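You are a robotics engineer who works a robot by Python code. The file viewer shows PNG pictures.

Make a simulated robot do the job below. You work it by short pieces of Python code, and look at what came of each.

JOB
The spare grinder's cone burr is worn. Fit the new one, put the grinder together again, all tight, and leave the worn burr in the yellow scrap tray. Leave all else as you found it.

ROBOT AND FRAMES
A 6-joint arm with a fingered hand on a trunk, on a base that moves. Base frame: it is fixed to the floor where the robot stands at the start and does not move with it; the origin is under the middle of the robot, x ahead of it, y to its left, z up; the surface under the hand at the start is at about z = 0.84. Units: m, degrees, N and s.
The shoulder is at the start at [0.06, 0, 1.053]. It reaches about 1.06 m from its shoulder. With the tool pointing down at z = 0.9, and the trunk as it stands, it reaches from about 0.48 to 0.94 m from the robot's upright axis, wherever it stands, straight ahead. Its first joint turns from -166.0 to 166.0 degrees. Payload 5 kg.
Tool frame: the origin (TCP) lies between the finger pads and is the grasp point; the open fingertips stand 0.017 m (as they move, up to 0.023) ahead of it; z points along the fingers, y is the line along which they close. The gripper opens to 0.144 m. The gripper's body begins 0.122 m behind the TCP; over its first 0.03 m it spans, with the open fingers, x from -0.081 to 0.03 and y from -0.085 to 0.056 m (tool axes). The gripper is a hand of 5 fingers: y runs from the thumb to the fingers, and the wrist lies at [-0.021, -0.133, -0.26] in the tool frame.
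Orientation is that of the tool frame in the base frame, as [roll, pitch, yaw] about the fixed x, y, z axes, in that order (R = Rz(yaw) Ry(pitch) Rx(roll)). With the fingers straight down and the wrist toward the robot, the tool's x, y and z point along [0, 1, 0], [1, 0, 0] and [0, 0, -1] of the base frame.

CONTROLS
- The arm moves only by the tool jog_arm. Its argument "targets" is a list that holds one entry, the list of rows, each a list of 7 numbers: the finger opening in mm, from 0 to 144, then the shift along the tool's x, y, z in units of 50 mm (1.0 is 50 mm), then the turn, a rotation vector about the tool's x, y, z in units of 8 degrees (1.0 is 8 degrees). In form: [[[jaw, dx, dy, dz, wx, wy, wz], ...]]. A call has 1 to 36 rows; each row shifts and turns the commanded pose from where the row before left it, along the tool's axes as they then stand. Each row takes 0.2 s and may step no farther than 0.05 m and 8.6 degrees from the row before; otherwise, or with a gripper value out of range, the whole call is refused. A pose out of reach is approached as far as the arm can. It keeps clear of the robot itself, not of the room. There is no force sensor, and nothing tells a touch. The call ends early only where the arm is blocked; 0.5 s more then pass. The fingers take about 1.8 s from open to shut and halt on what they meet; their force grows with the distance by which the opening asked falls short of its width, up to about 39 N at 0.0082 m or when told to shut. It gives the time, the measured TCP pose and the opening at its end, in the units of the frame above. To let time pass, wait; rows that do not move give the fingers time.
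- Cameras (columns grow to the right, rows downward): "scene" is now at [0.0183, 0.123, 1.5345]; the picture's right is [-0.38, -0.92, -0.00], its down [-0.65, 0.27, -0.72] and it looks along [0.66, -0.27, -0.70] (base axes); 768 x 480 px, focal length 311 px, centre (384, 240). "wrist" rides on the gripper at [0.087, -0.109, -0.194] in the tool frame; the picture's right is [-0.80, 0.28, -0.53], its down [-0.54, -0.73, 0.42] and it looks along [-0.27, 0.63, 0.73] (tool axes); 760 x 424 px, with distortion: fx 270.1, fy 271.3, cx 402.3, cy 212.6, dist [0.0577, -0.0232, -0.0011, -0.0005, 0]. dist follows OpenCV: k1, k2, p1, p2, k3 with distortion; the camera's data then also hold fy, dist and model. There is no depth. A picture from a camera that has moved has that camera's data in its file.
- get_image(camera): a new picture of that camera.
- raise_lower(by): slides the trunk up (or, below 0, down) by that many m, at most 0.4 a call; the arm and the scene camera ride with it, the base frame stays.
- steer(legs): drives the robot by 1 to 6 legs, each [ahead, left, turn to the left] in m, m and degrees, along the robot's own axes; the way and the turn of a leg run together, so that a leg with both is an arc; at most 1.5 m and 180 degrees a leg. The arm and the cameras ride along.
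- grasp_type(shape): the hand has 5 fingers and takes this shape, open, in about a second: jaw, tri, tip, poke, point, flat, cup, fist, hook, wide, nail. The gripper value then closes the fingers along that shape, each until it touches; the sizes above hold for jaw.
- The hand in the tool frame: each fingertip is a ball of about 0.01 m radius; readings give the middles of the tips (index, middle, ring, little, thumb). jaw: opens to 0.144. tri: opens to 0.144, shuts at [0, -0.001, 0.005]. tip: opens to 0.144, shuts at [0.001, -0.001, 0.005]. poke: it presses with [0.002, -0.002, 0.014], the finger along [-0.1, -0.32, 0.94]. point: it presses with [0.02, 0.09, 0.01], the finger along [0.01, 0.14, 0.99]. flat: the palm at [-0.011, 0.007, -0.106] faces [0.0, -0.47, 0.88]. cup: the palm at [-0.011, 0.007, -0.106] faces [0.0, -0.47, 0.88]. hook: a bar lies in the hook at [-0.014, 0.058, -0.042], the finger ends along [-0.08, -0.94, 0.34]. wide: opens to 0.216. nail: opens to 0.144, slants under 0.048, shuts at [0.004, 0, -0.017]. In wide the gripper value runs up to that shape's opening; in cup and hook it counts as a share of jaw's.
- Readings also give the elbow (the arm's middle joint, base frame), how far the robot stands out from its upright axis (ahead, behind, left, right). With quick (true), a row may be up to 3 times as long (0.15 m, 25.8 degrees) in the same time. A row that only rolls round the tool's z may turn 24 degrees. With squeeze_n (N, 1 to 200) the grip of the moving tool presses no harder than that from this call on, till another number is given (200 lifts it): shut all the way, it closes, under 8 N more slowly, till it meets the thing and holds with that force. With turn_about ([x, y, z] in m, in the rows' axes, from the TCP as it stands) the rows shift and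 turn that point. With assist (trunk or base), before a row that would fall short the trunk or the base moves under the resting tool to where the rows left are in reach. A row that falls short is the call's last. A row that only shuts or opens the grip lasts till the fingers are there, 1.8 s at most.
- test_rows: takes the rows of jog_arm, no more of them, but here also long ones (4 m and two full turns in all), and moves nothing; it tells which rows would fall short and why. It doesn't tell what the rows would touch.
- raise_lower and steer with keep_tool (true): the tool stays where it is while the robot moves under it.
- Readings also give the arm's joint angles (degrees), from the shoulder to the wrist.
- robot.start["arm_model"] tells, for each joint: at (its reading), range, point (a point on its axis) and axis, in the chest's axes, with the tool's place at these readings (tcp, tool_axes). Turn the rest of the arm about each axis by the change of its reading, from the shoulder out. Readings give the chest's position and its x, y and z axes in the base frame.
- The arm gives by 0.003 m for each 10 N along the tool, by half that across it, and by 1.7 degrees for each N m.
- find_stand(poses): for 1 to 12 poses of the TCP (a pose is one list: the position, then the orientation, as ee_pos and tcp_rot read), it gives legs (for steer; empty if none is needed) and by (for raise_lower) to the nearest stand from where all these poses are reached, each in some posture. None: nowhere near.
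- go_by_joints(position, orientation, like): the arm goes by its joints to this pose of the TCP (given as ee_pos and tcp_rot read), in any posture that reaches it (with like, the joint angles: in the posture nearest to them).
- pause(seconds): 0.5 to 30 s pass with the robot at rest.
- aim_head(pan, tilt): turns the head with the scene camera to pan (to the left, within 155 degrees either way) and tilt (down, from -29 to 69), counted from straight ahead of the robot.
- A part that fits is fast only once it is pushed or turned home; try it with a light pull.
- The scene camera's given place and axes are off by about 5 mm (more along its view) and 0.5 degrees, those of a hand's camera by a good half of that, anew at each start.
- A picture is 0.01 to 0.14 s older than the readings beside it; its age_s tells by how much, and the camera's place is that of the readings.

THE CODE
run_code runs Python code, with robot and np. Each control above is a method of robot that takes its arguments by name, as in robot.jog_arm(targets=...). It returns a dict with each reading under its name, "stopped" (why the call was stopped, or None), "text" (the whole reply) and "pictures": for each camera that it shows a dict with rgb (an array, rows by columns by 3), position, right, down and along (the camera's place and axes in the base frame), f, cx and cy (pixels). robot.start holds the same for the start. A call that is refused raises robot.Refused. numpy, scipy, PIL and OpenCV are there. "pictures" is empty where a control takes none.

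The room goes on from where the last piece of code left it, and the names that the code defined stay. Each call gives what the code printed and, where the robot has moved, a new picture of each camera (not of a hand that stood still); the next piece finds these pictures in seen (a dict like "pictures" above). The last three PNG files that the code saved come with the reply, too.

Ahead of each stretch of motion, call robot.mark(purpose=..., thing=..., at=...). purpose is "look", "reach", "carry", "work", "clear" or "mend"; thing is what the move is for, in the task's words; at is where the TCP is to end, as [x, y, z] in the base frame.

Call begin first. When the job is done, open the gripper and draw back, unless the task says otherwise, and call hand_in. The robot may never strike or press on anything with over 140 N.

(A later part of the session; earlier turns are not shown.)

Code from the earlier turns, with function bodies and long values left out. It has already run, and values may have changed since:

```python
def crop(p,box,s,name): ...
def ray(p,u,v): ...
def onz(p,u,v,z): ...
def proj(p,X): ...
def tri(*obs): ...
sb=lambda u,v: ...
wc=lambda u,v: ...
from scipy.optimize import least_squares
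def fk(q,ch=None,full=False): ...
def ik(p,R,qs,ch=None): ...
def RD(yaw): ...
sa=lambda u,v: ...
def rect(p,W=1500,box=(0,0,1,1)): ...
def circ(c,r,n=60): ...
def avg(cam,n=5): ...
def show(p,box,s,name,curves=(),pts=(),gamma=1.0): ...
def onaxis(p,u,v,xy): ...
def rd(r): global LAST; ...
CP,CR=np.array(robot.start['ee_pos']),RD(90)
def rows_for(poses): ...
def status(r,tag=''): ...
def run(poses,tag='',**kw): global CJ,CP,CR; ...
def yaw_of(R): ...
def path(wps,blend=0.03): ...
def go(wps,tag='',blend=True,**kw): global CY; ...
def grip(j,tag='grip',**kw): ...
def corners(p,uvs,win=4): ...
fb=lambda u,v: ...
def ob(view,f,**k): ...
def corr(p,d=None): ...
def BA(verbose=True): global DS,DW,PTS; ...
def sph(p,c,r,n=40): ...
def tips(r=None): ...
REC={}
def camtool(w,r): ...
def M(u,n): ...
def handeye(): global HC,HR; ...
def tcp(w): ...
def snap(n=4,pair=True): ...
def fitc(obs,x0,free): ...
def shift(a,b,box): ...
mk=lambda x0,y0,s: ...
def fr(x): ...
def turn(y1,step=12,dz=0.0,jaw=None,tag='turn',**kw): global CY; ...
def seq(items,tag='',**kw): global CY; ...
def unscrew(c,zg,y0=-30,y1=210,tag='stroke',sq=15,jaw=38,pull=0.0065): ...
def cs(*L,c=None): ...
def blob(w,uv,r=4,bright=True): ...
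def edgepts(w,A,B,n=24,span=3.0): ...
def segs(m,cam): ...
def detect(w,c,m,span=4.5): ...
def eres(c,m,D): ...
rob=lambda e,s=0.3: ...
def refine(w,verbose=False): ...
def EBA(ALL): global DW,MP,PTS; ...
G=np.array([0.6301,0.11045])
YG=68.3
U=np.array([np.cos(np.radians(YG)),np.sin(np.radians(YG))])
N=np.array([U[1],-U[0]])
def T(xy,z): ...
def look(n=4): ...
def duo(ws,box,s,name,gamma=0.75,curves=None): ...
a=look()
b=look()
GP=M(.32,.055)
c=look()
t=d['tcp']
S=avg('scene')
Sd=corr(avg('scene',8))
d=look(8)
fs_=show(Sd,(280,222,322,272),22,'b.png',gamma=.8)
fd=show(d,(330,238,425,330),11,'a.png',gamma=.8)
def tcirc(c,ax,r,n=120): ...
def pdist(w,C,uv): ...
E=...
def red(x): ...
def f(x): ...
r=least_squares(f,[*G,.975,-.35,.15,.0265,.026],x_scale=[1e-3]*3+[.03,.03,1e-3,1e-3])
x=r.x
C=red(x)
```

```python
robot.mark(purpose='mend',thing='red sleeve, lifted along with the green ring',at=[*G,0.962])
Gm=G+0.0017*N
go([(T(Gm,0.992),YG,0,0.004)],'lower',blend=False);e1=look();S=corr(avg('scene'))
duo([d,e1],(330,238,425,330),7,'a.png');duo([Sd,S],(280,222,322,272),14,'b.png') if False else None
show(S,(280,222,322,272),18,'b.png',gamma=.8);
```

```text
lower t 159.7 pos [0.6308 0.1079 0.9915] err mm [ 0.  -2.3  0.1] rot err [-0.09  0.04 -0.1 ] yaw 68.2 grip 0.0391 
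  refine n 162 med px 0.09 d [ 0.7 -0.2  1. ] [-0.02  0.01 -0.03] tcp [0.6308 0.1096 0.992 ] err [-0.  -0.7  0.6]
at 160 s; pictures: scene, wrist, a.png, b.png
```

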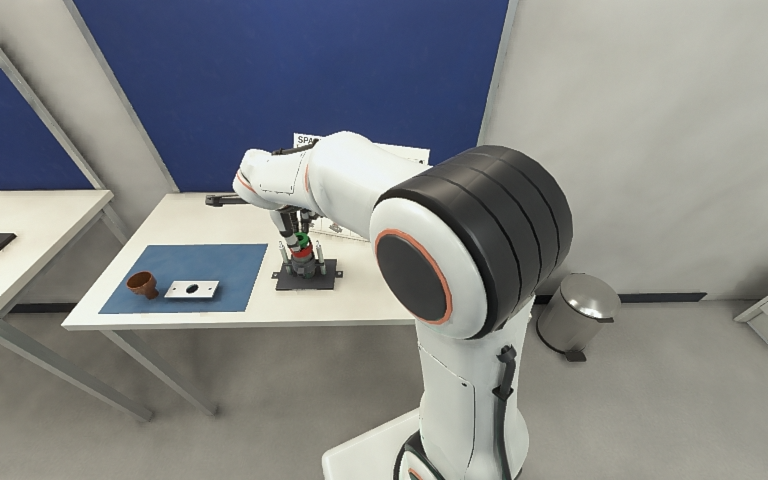

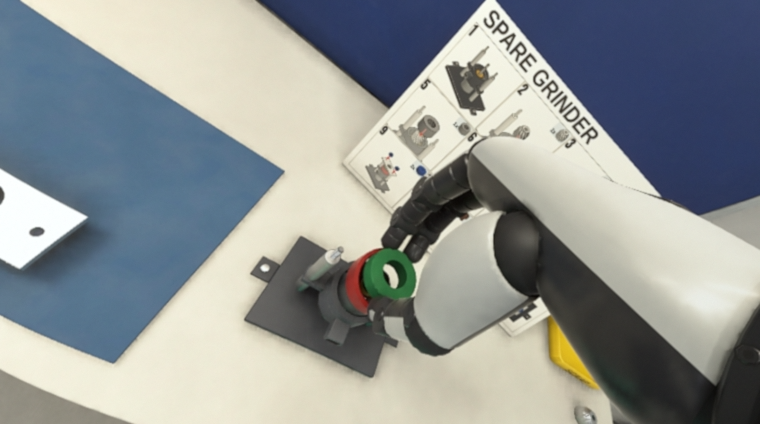

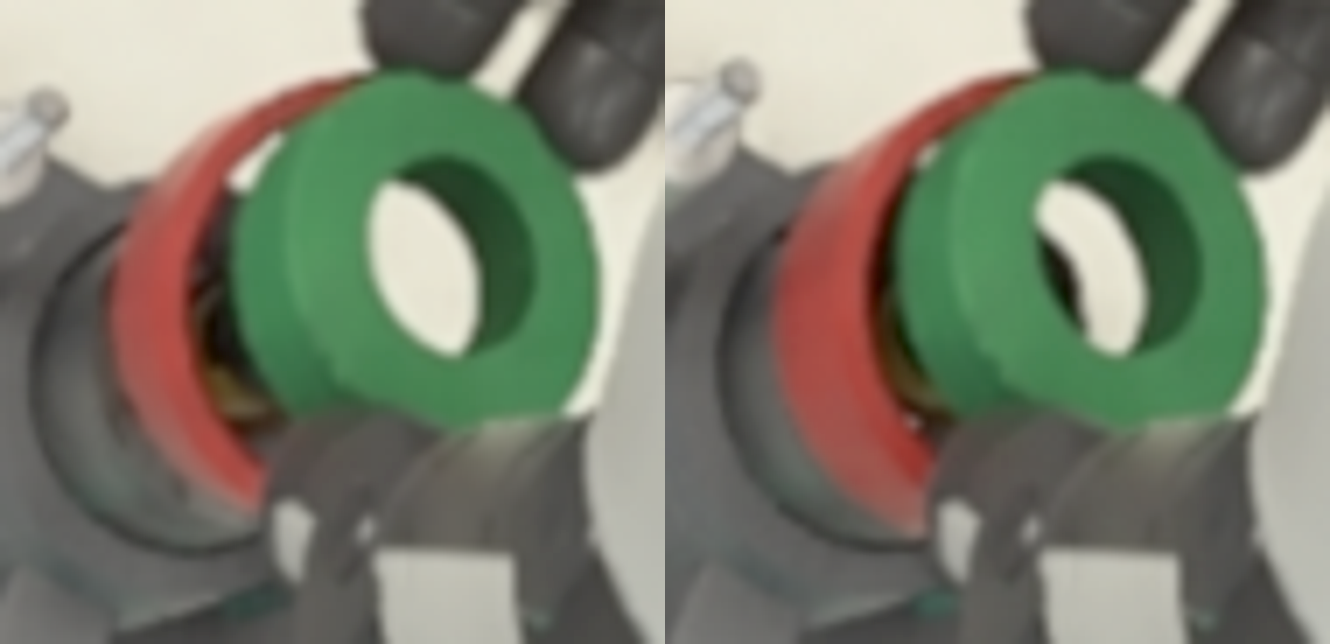

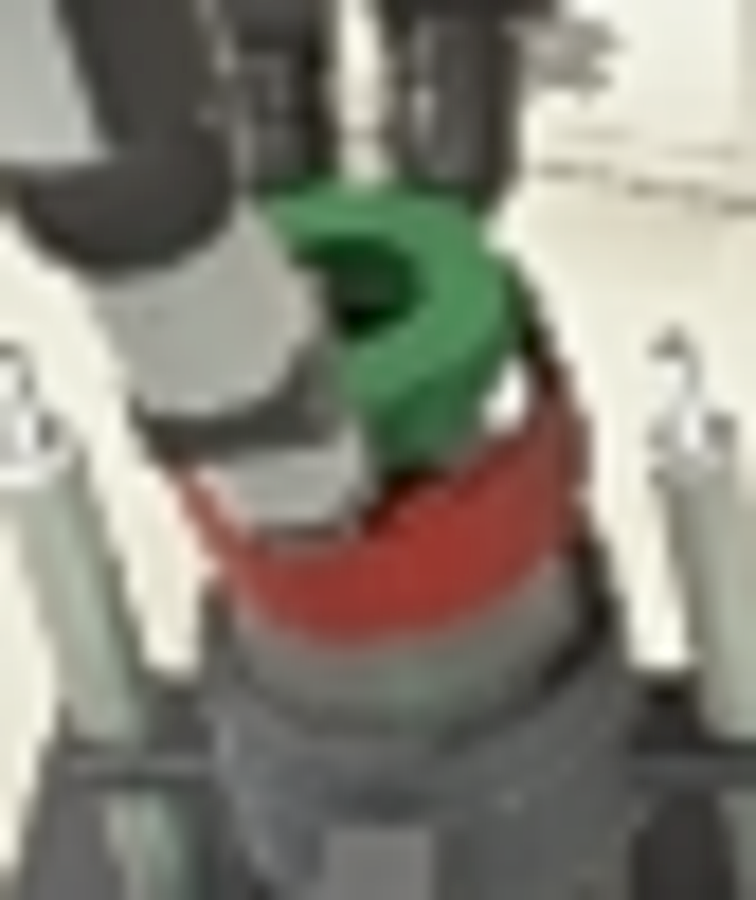

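```python
go([(T(Gm,0.983),YG,0,0.003)],'lower',blend=False);e2=look();S=corr(avg('scene'))
duo([e1,e2],(330,238,425,330),7,'a.png')
show(S,(280,222,322,272),18,'b.png',gamma=.8);
```

```text
lower t 160.8 pos [0.6309 0.1088 0.9826] err mm [ 0.1 -1.4  0.2] rot err [ 0.   0.  -0.1] yaw 68.2 grip 0.0391 
  refine n 157 med px 0.08 d [-0.5 -0.6  1. ] [-0.02 -0.05 -0.03] tcp [0.631  0.1102 0.9832] err [0.2 0.  0.8]
at 161 s; pictures: scene, wrist, a.png, b.png
```

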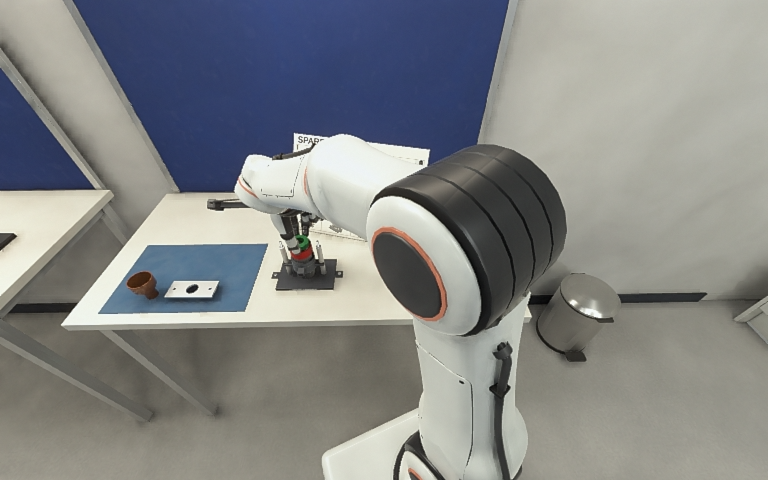

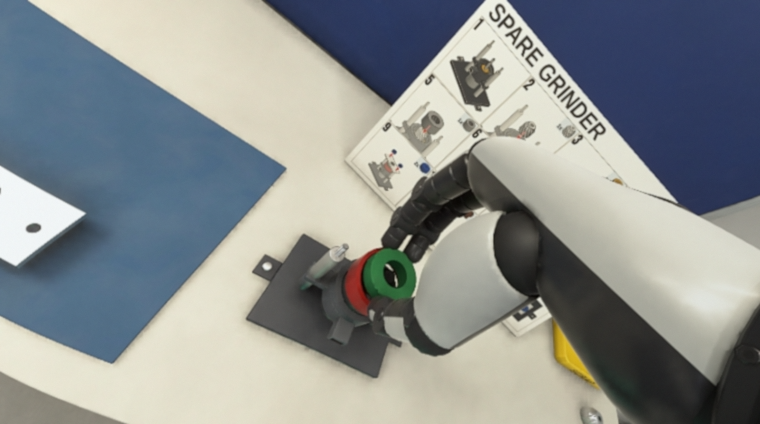

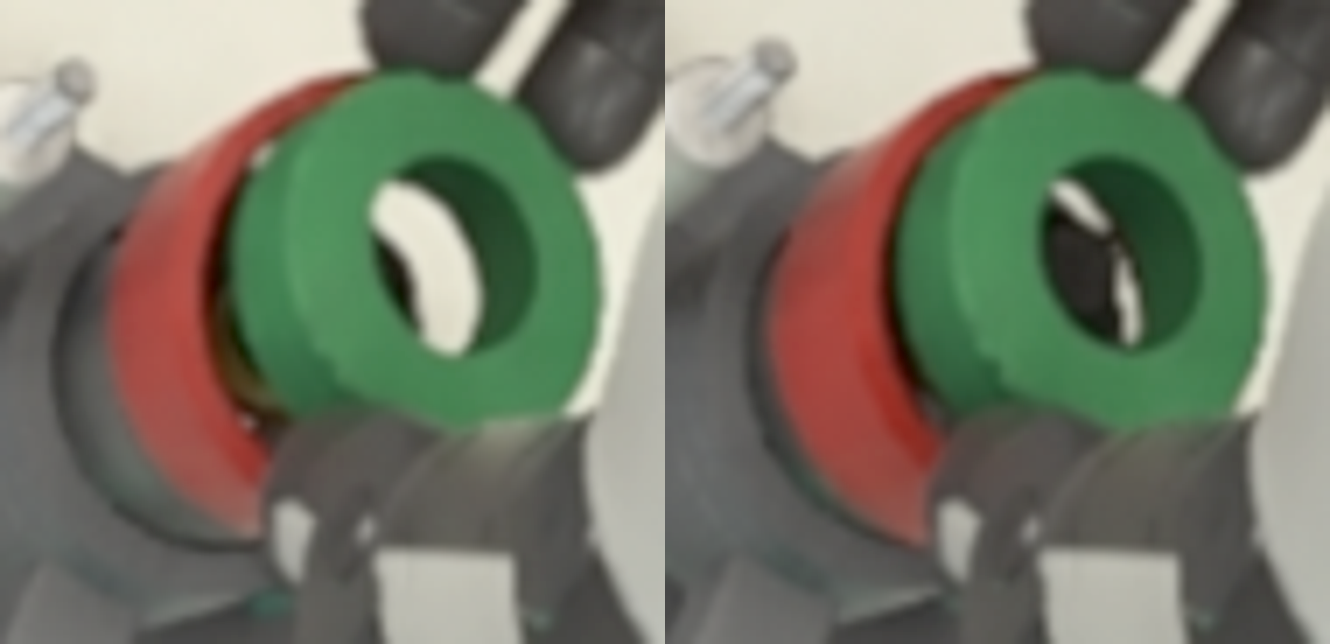

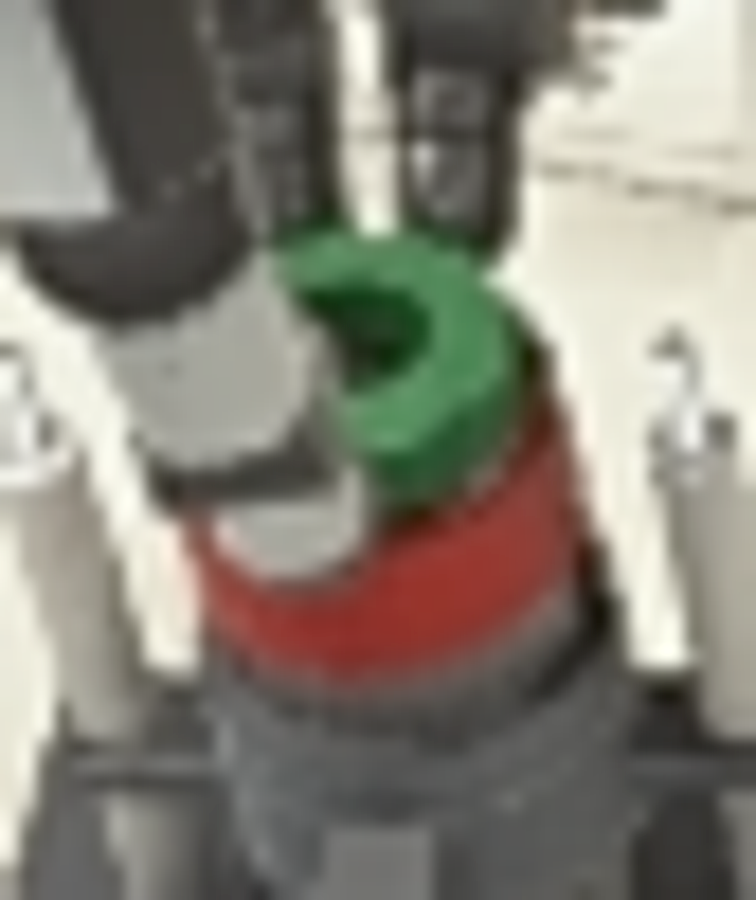

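```python
go([(T(G+0.001*N,0.9628),YG,0,0.005)],'seat',blend=False);e3=look()
seq([('jaw',58),('to',T(G+0.0004*N,0.9652))],'open');e4=look()
duo([REC['green']['Wopen'],e3,e4],(335,215,435,335),5,'a.png',curves=[cs((.946,.030),(.958,.0238))]*3)
```

```text
seat t 162.1 pos [0.6314 0.1103 0.9625] err mm [ 1.3 -0.2  0.3] rot err [-0.04 -0.09  0.  ] yaw 68.3 grip 0.0387 
  refine n 153 med px 0.08 d [-1.   0.1 -0.8] [-0.06 -0.02 -0.03] tcp [0.6314 0.1112 0.9629] err [1.3 0.7 0.7]
open t 164.0 pos [0.6299 0.1084 0.9646] err mm [ 0.3 -2.3  0. ] rot err [-0.04 -0.09  0.  ] yaw 68.3 grip 0.057 
  refine n 153 med px 0.08 d [-0.7  0.2  1. ] [ 0.02 -0.04 -0.1 ] tcp [0.6304 0.1105 0.9655] err [ 0.9 -0.2  0.9]
at 164 s; pictures: scene, wrist, a.png
```

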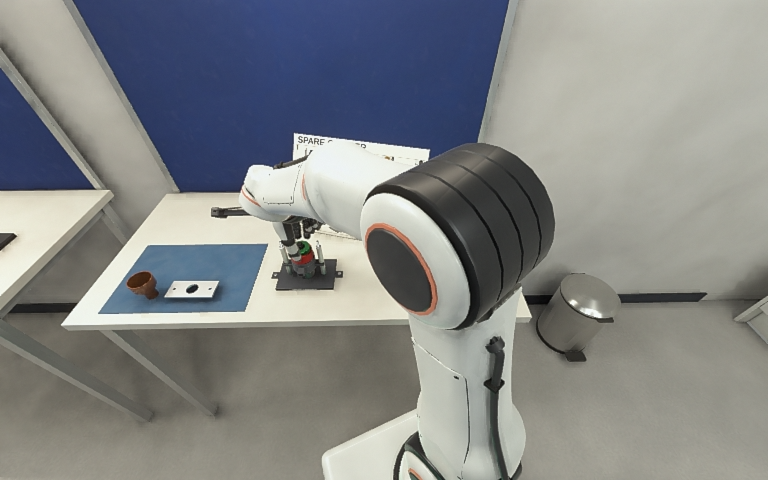

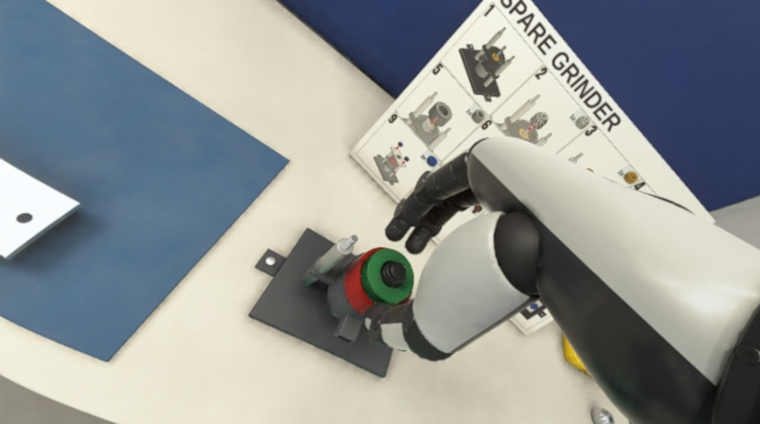

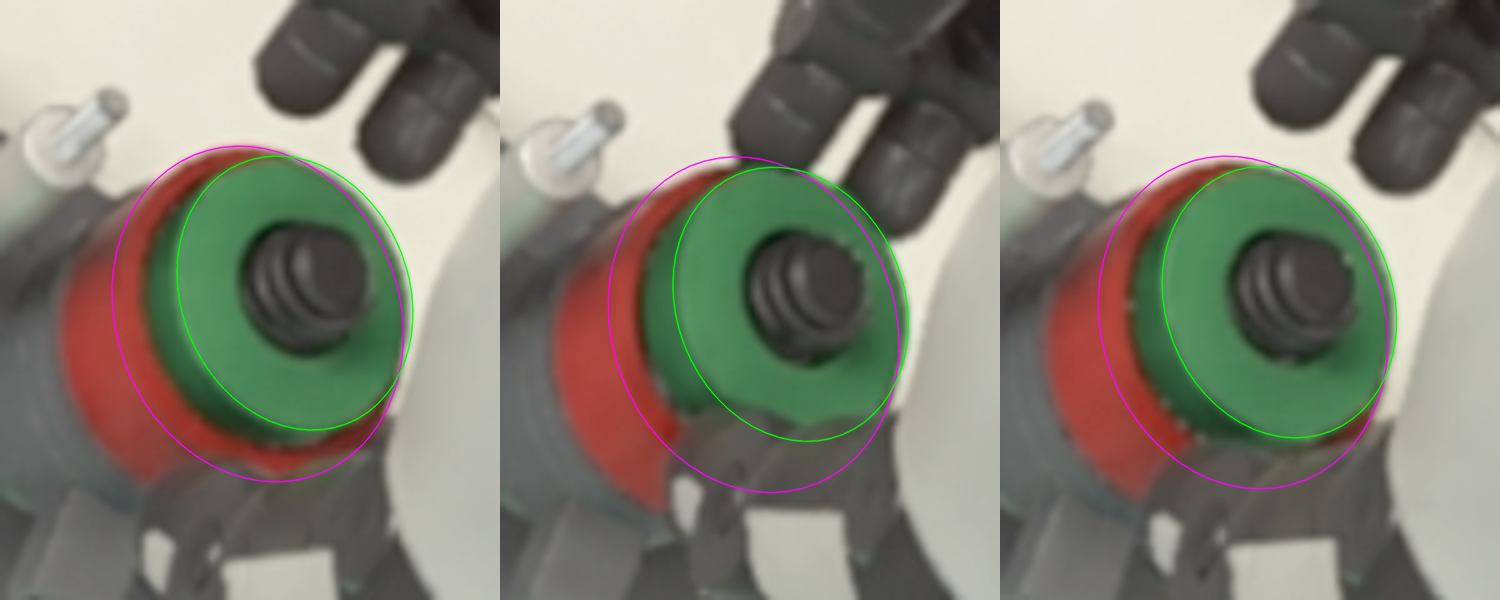

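```python
r=grip(0,squeeze_n=8);print(r['fingertips']);b=look()
REC['green']=dict(cp=CP.copy(),W=b,Wopen=e4,W0=REC['green']['Wopen'])
robot.mark(purpose='carry',thing='green ring of the grinder',at=[*GP,0.864])
go([(CP+[0,0,0.012],YG,0,0.005)],'try',blend=False);c=look()
duo([e4,b,c],(335,215,435,335),5,'a.png',curves=[cs((.946,.030),(.921,.030))]*3)
```

```text
grip t 165.5 pos [0.6299 0.1084 0.9644] err mm [ 0.3 -2.3 -0.2] rot err [-0.04 -0.09  0.  ] yaw 68.3 grip 0.0404 
[[0.0128, 0.028, 0.0061], [-0.0123, 0.0288, 0.0048], [-0.035, -0.0098, -0.0844], [-0.0512, -0.0096, -0.094], [-0.0004, -0.0317, 0.004]]
  refine n 153 med px 0.09 d [-0.8  0.1  1. ] [ 0.01 -0.04 -0.11] tcp [0.6304 0.1105 0.9653] err [ 0.9 -0.2  0.7]
try t 166.6 pos [0.6304 0.1103 0.9791] err mm [ 0.8 -0.4  2.5] rot err [ 0.02 -0.22 -0.  ] yaw 68.3 grip 0.0398 
  refine n 155 med px 0.08 d [ 0.2 -0.2 -0.4] [-0.06 -0.05  0.03] tcp [0.6304 0.1112 0.9776] err [0.8 0.5 1. ]
at 167 s; pictures: scene, wrist, a.png
```

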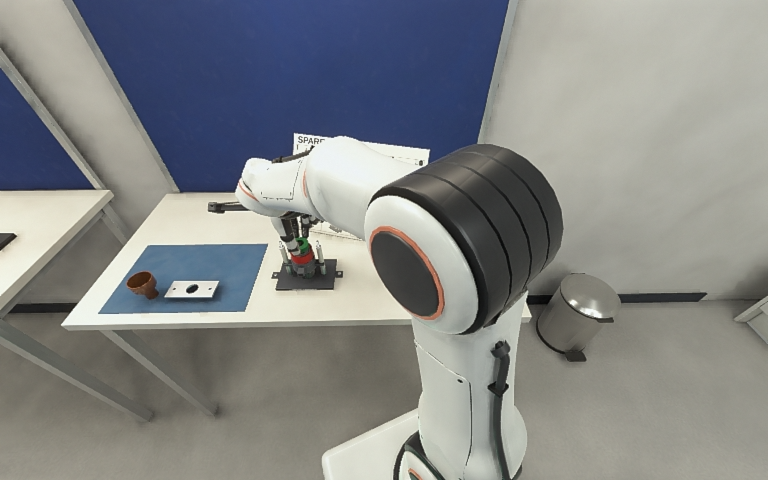

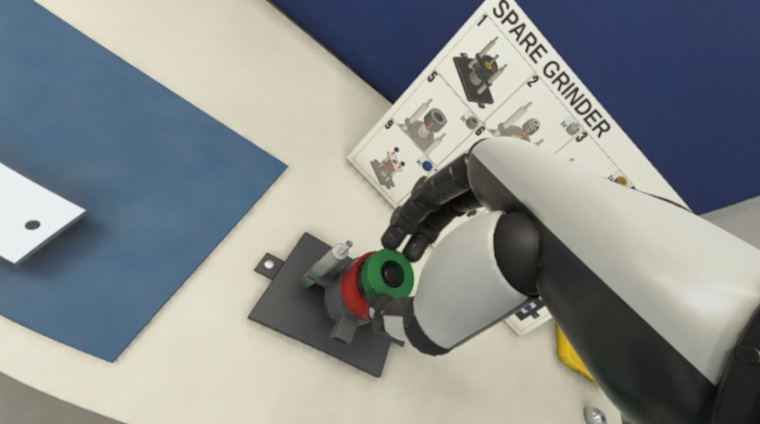

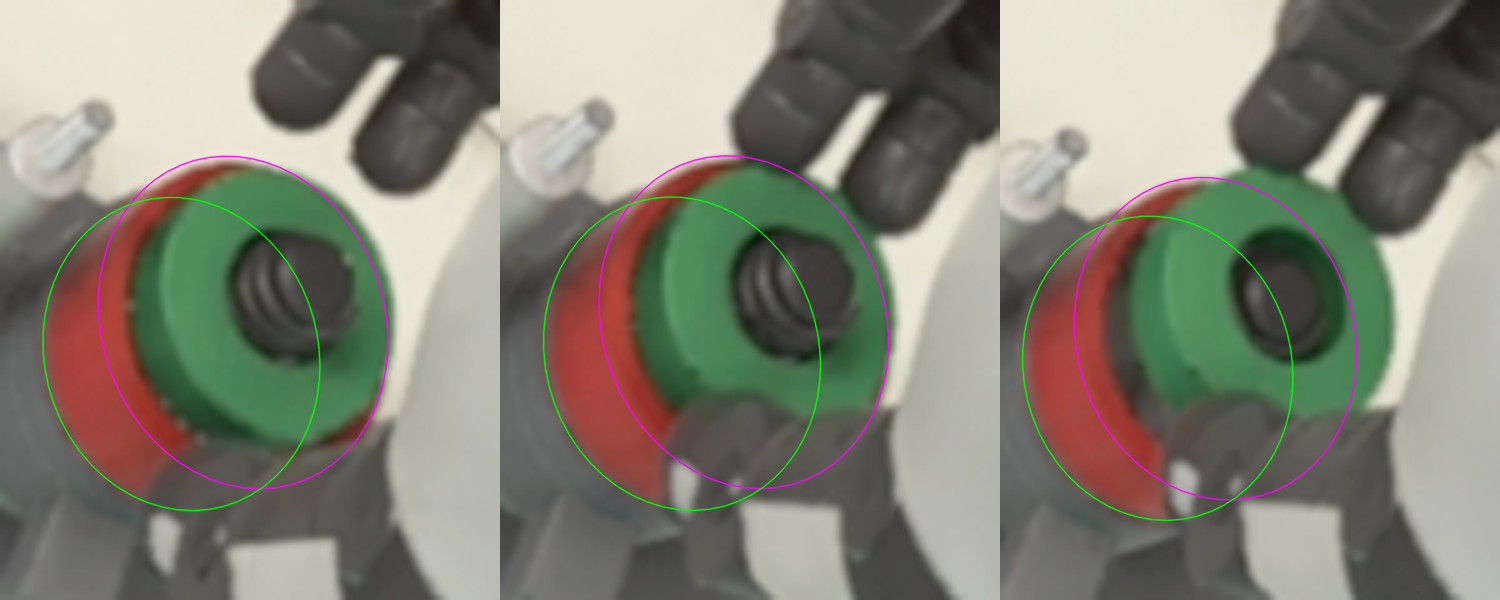

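```python
go([(T(G,1.012),YG,0,0.012),(T(M(.15,.02),1.005),80,0,0.032),(T(GP,0.89),95,0,0.032),(T(GP,0.8625),95,0,0.008)],'green down')
a=look();duo([c,a],(335,215,435,335),6,'a.png')
```

```text
green down t 170.7 pos [0.7996 0.3873 0.8633] err mm [ 1.  -0.5  1.4] rot err [-0.09 -0.11 -0.1 ] yaw 94.9 grip 0.0367 
  refine n 54 med px 0.06 d [-0.9  0.7  0.2] [ 0.03 -0.12  0.09] tcp [0.7994 0.3877 0.8634] err [ 0.7 -0.1  1.5]
at 171 s; pictures: scene, wrist, a.png
```

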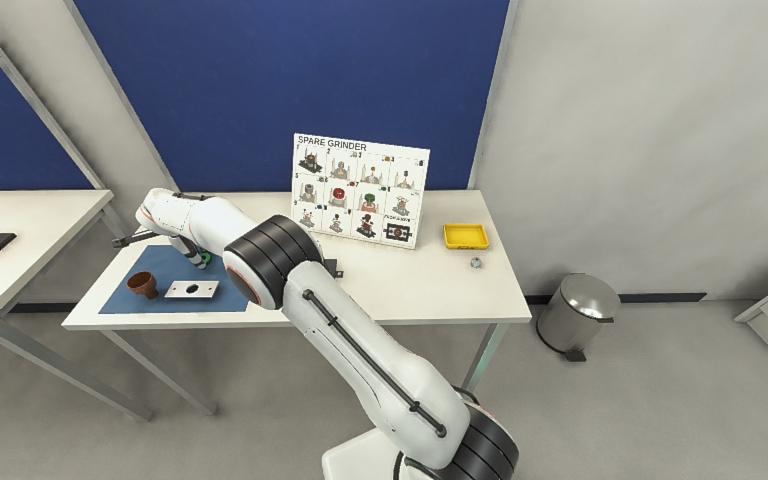

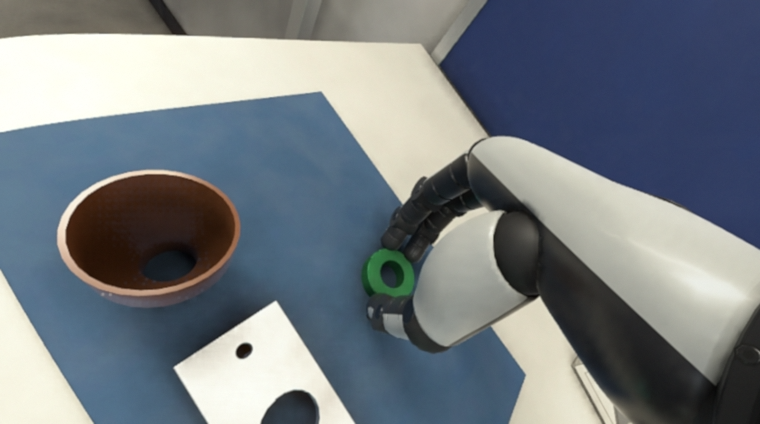

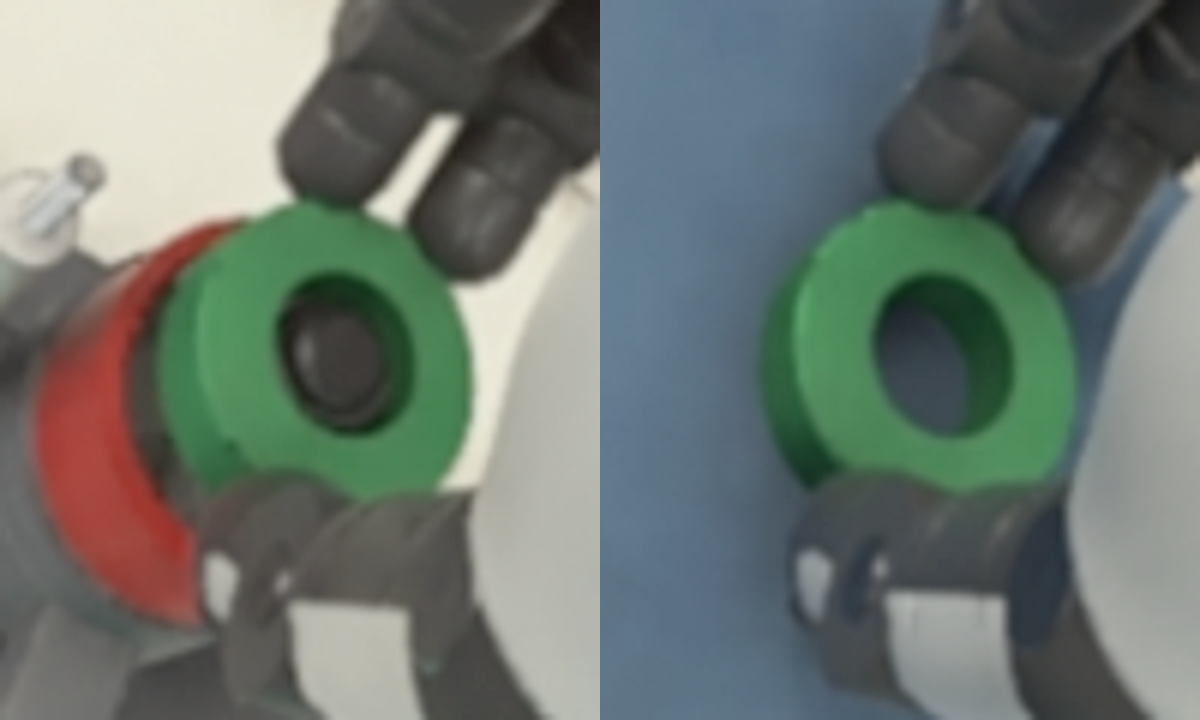

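```python
robot.mark(purpose='clear',thing='green ring of the grinder',at=[*GP,0.90])
grip(62,'open');b=look()
REC['green'].update(place=CP.copy(),pyaw=95,Wplace=a,Wrel=b)
robot.mark(purpose='reach',thing='red sleeve of the grinder',at=[*G,0.942])
go([(T(GP,0.90),95,62,0.022),(T(M(.13,.02),1.015),78,72,0.04),(T(G,1.005),YG,78,0.035)],'over red')
W40=look(6)
duo([a,b],(335,215,435,335),6,'b.png')
f40=show(W40,(320,245,410,345),10,'a.png',cs((.946,.030),(.946,.0256),(.944,.024)),gamma=.7)
```

```text
open t 172.4 pos [0.7988 0.3878 0.861 ] err mm [ 0.2 -0.  -0.9] rot err [-0.2  -0.02 -0.1 ] yaw 94.9 grip 0.0605 
  refine n 55 med px 0.06 d [ 0.1  1.  -0.1] [ 0.04 -0.02  0.01] tcp [0.7991 0.3881 0.861 ] err [ 0.5  0.2 -0.9]
over red t 175.3 pos [0.6282 0.1085 1.0055] err mm [-1.  -2.3  1.1] rot err [ 0.24 -0.2  -0.  ] yaw 68.3 grip 0.0761 
  refine n 162 med px 0.08 d [-0.4 -0.5  0.4] [-0.02 -0.08 -0.03] tcp [0.6287 0.1098 1.005 ] err [-0.5 -1.1  0.6]
at 175 s; pictures: scene, wrist, b.png, a.png
```

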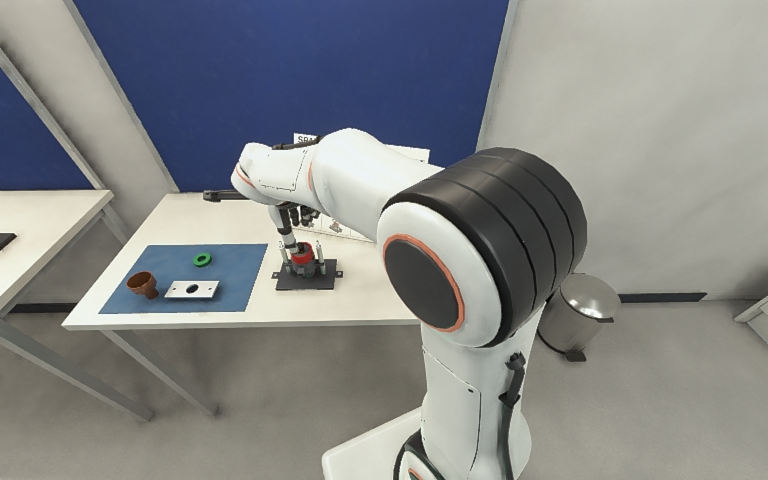

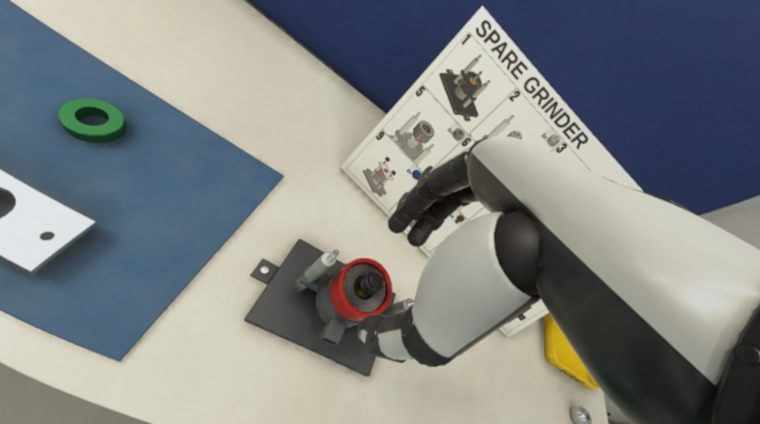

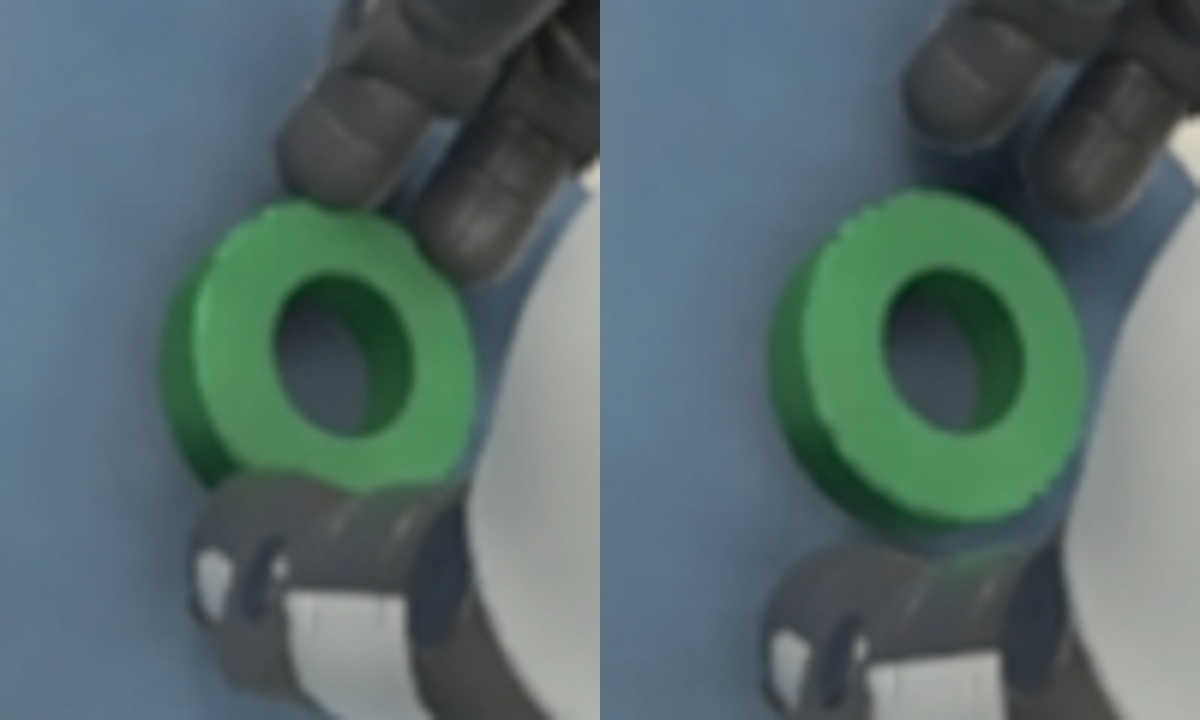

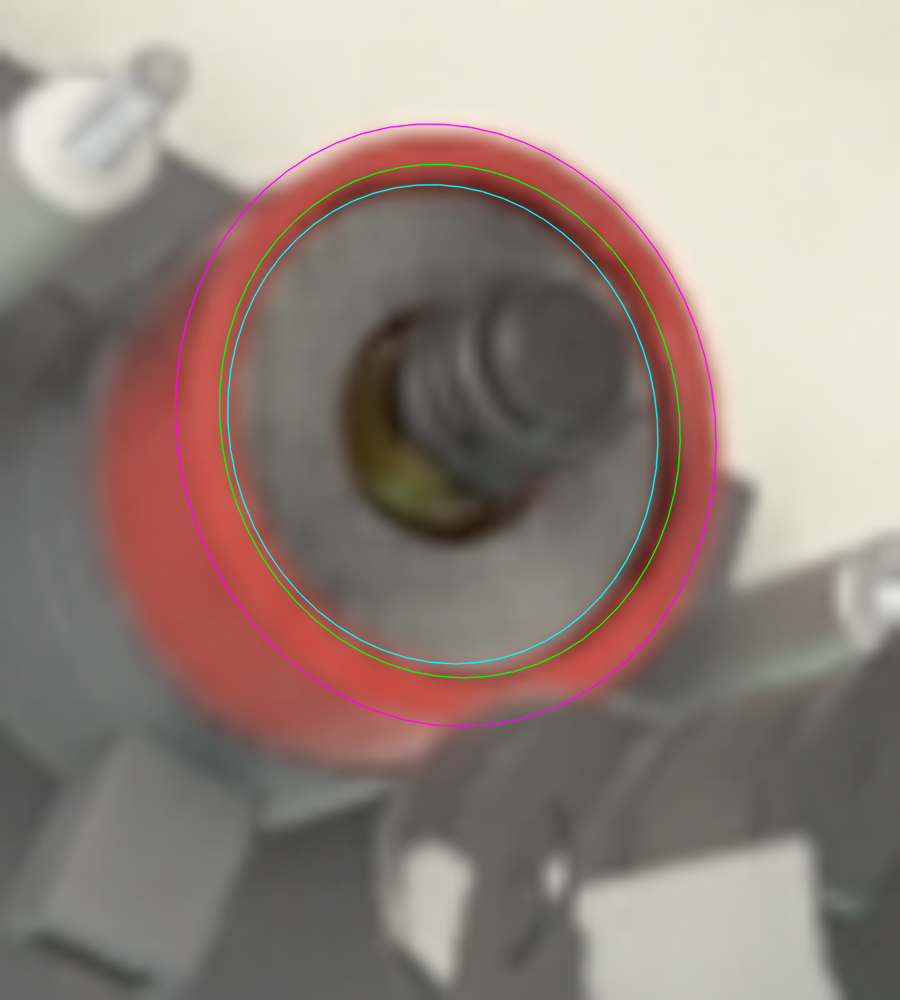

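```python
go([(T(G+.0004*N,0.942),YG,76,0.018)],'at red');a=look()
r=grip(0,squeeze_n=10);print(r['fingertips']);b=look()
REC['red']=dict(cp=CP.copy(),W=b,Wopen=a)
RP=M(.245,.055)
robot.mark(purpose='carry',thing='red sleeve of the grinder',at=[*RP,0.864])
go([(CP+[0,0,0.03],YG,0,0.007)],'try',blend=False);c=look();REC['red']['Wup']=c
duo([a,b,c],(330,205,440,345),4,'a.png',curves=[cs((.944,.024),(.921,.024))]*3)
show(corr(avg('scene')),(280,222,322,282),16,'b.png',cs((.944,.024)),gamma=.8);
```

```text
at red t 176.8 pos [0.63   0.1091 0.9414] err mm [ 0.4 -1.6  0. ] rot err [ 0.04  0.09 -0.3 ] yaw 68.0 grip 0.0767 
  refine n 146 med px 0.1 d [-0.3 -0.5 -0.7] [-0.05 -0.02 -0.07] tcp [0.6301 0.1105 0.9412] err [ 0.6 -0.2 -0.2]
grip t 178.7 pos [0.6295 0.1093 0.9412] err mm [-0.1 -1.4 -0.2] rot err [ 0.04  0.09 -0.3 ] yaw 68.0 grip 0.0488 
[[0.0132, 0.0323, 0.0063], [-0.0116, 0.0343, 0.0055], [-0.0344, -0.0089, -0.0867], [-0.0503, -0.0098, -0.0959], [0.0002, -0.0386, 0.0039]]
  refine n 153 med px 0.09 d [-0.3 -0.5 -0.8] [-0.06 -0.01 -0.05] tcp [0.6296 0.1107 0.9411] err [ 0.   0.  -0.3]
try t 180.1 pos [0.6308 0.1085 0.9721] err mm [ 1.2 -2.2  0.7] rot err [-0.  -0.  -0.3] yaw 68.0 grip 0.0488 
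  refine n 156 med px 0.09 d [ 0.2 -0.2 -0.4] [-0.04  0.02  0.11] tcp [0.6309 0.1101 0.9722] err [ 1.3 -0.6  0.8]
at 180 s; pictures: scene, wrist, a.png, b.png
```

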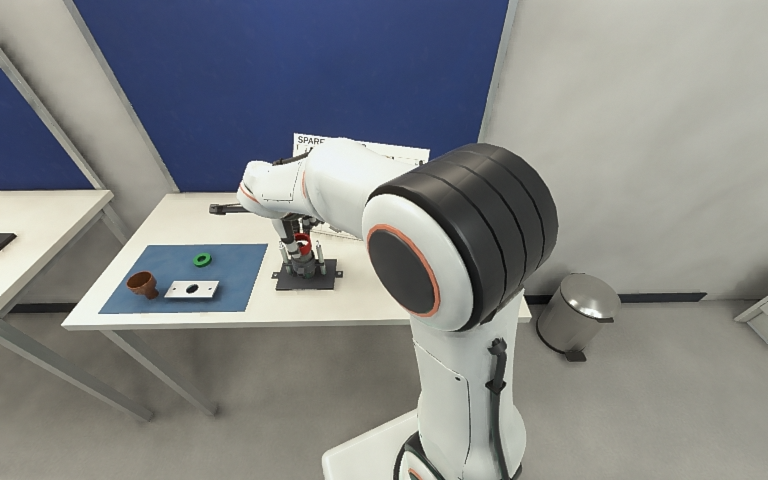

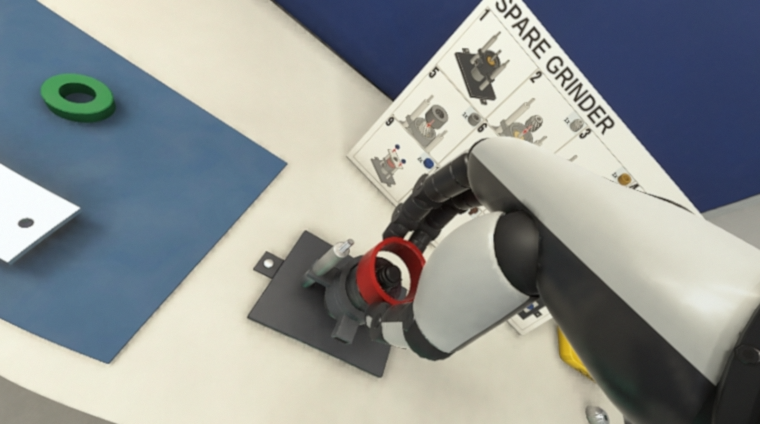

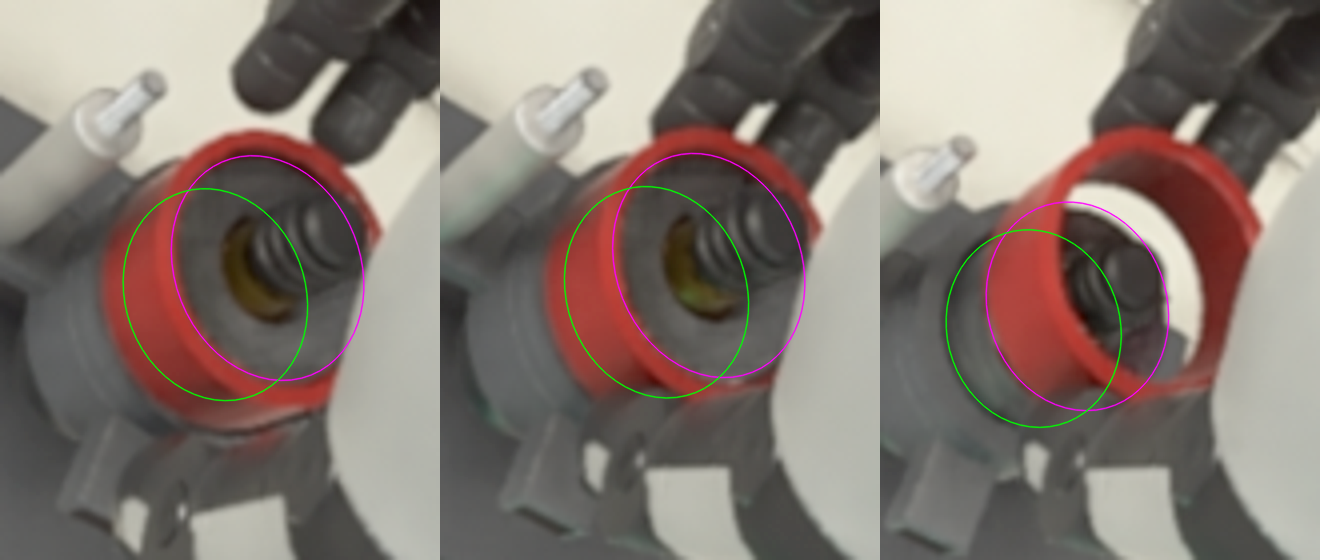

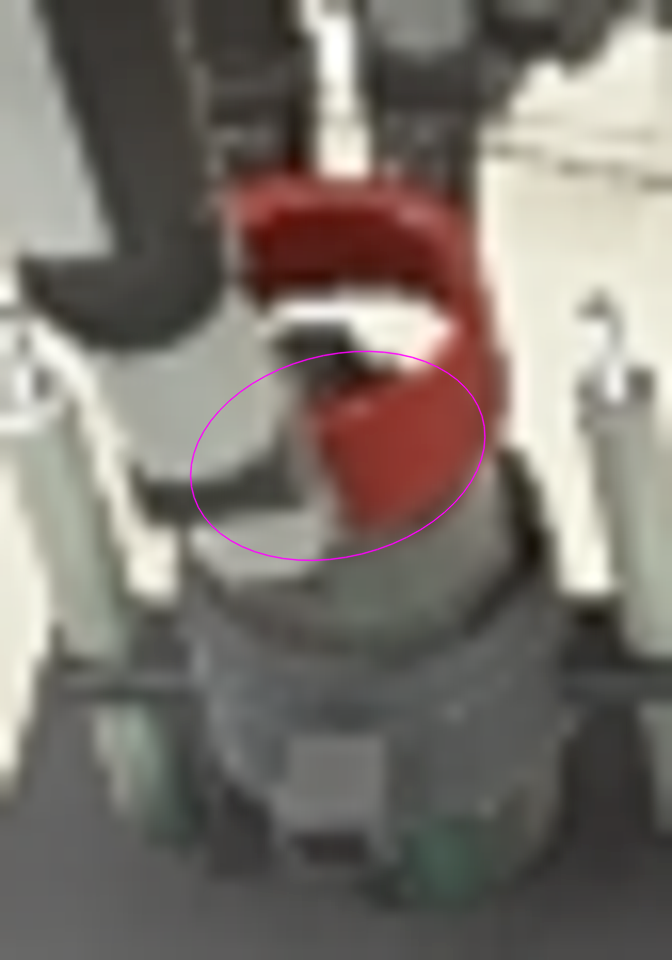

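```python
t=c['tcp'];g=mk(330,205,4)
ti=[g(u-880,v) for u,v in [(1062,230),(1075,180),(1105,152),(1140,148),(1180,160),(1220,195),(1068,290),(1095,345),(1135,375)]]
x,e=fitc([(c,ti)],[*t[:2],t[2]+.005,.0256],[0,1,3]);print(x-np.r_[t,0],e)
bi=[g(u-880,v) for u,v in [(1075,188),(1110,183),(1150,197),(1185,235),(1202,285),(1200,335)]]
x2,e=fitc([(c,bi)],x-[0,0,.026,0],[2]);print(x2-np.r_[t,0],e)
hb=t[2]-x2[2];REC['red']['hb']=hb
if 0.018<hb<0.026:
    go([(T(G,1.012),YG,0,0.015),(T(M(.14,.02),1.008),80,0,0.035),(T(RP,0.89),95,0,0.035),(T(RP,0.8412+hb),95,0,0.008)],'red down')
    a=look();duo([c,a],(335,215,435,335),6,'a.png')
```

```text
[ 0.0002 -0.0007  0.005   0.0245] [-0.97  0.36  0.97  0.29 -0.17 -0.64 -0.84  0.36  0.65]
[ 0.0002 -0.0007 -0.0152  0.0245] [-1.37 -0.71  0.03  0.19  0.12  0.5 ]
at 180 s; pictures: none, as the robot has not moved
```

```python
c=look(8);t=c['tcp']
g=show(c,(345,228,435,318),11,'a.png',[circ([*t[:2],t[2]+.005],.0256),circ([*t[:2],t[2]+.005],.030),circ([*t[:2],t[2]-.0205],.0256),circ([*t[:2],t[2]-.0205],.030)],gamma=.7)
```

```text
refine n 156 med px 0.09 d [ 0.2 -0.2 -0.4] [-0.04  0.02  0.11] tcp [0.6309 0.1101 0.9722] err [ 1.3 -0.6  0.8]
at 180 s; pictures: a.png
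```

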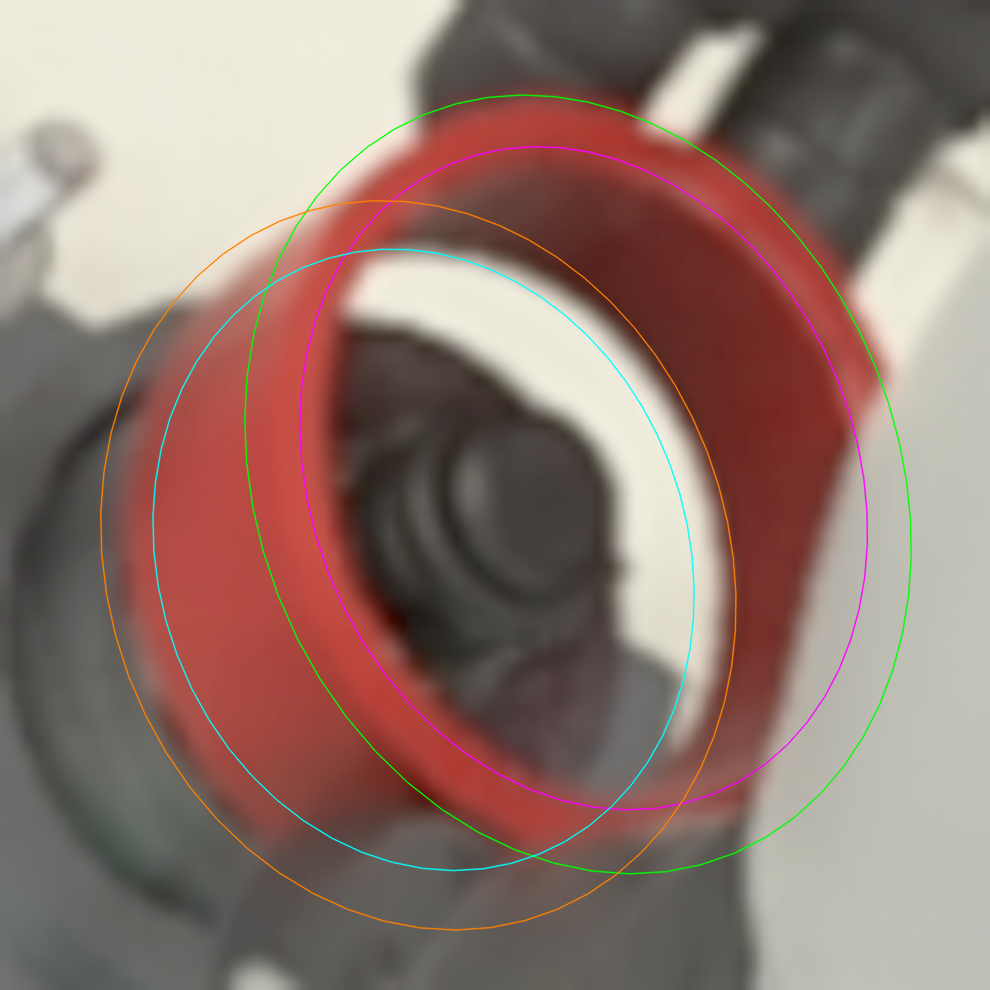

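```python
hb=0.0202;REC['red']['hb']=hb
go([(T(G,1.012),YG,0,0.015),(T(M(.14,.02),1.008),80,0,0.035),(T(RP,0.89),95,0,0.035),(T(RP,0.8412+hb),95,0,0.008)],'red down')
a=look()
ok=abs(LAST['grip_width']-0.0488)<0.005
if ok:
    robot.mark(purpose='clear',thing='red sleeve of the grinder',at=[*RP,0.90])
    grip(72,'open');b=look()
    REC['red'].update(place=CP.copy(),pyaw=95,Wplace=a,Wrel=b)
    duo([c,a,b],(335,215,435,335),5,'a.png')
    robot.mark(purpose='reach',thing='ring burr of the grinder',at=[*G,0.941])
    go([(T(RP,0.905),95,72,0.022),(T(M(.12,.02),1.015),78,70,0.04),(T(G,1.005),YG,66,0.035)],'over ring')
    W41=look(6)
    f41=show(W41,(320,245,410,345),10,'b.png',gamma=.7)
```

```text
red down t 183.5 pos [0.7708 0.3172 0.8607] err mm [-0.1 -1.  -0.1] rot err [ 0.28  0.23 -0.1 ] yaw 94.9 grip 0.0479 
  refine n 56 med px 0.09 d [-1.5  0.5 -1.2] [ 0.04 -0.03 -0.  ] tcp [0.7712 0.318  0.8601] err [ 0.3 -0.1 -0.7]
open t 185.2 pos [0.7712 0.3172 0.8604] err mm [ 0.3 -1.  -0.4] rot err [ 0.19  0.12 -0.1 ] yaw 94.9 grip 0.0728 
  refine n 55 med px 0.1 d [-1.5  0.5 -1.3] [ 0.05 -0.02 -0.  ] tcp [0.7716 0.318  0.86  ] err [ 0.7 -0.2 -0.8]
over ring t 187.8 pos [0.6289 0.1105 1.0038] err mm [-0.3 -0.3 -0.6] rot err [ 0.06 -0.13  0.1 ] yaw 68.4 grip 0.0663 
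  refine n 169 med px 0.08 d [-0.6 -0.8 -0.4] [-0.01 -0.02 -0.01] tcp [0.6285 0.111  1.0047] err [-0.7  0.1  0.3]
at 188 s; pictures: scene, wrist, a.png, b.png
```

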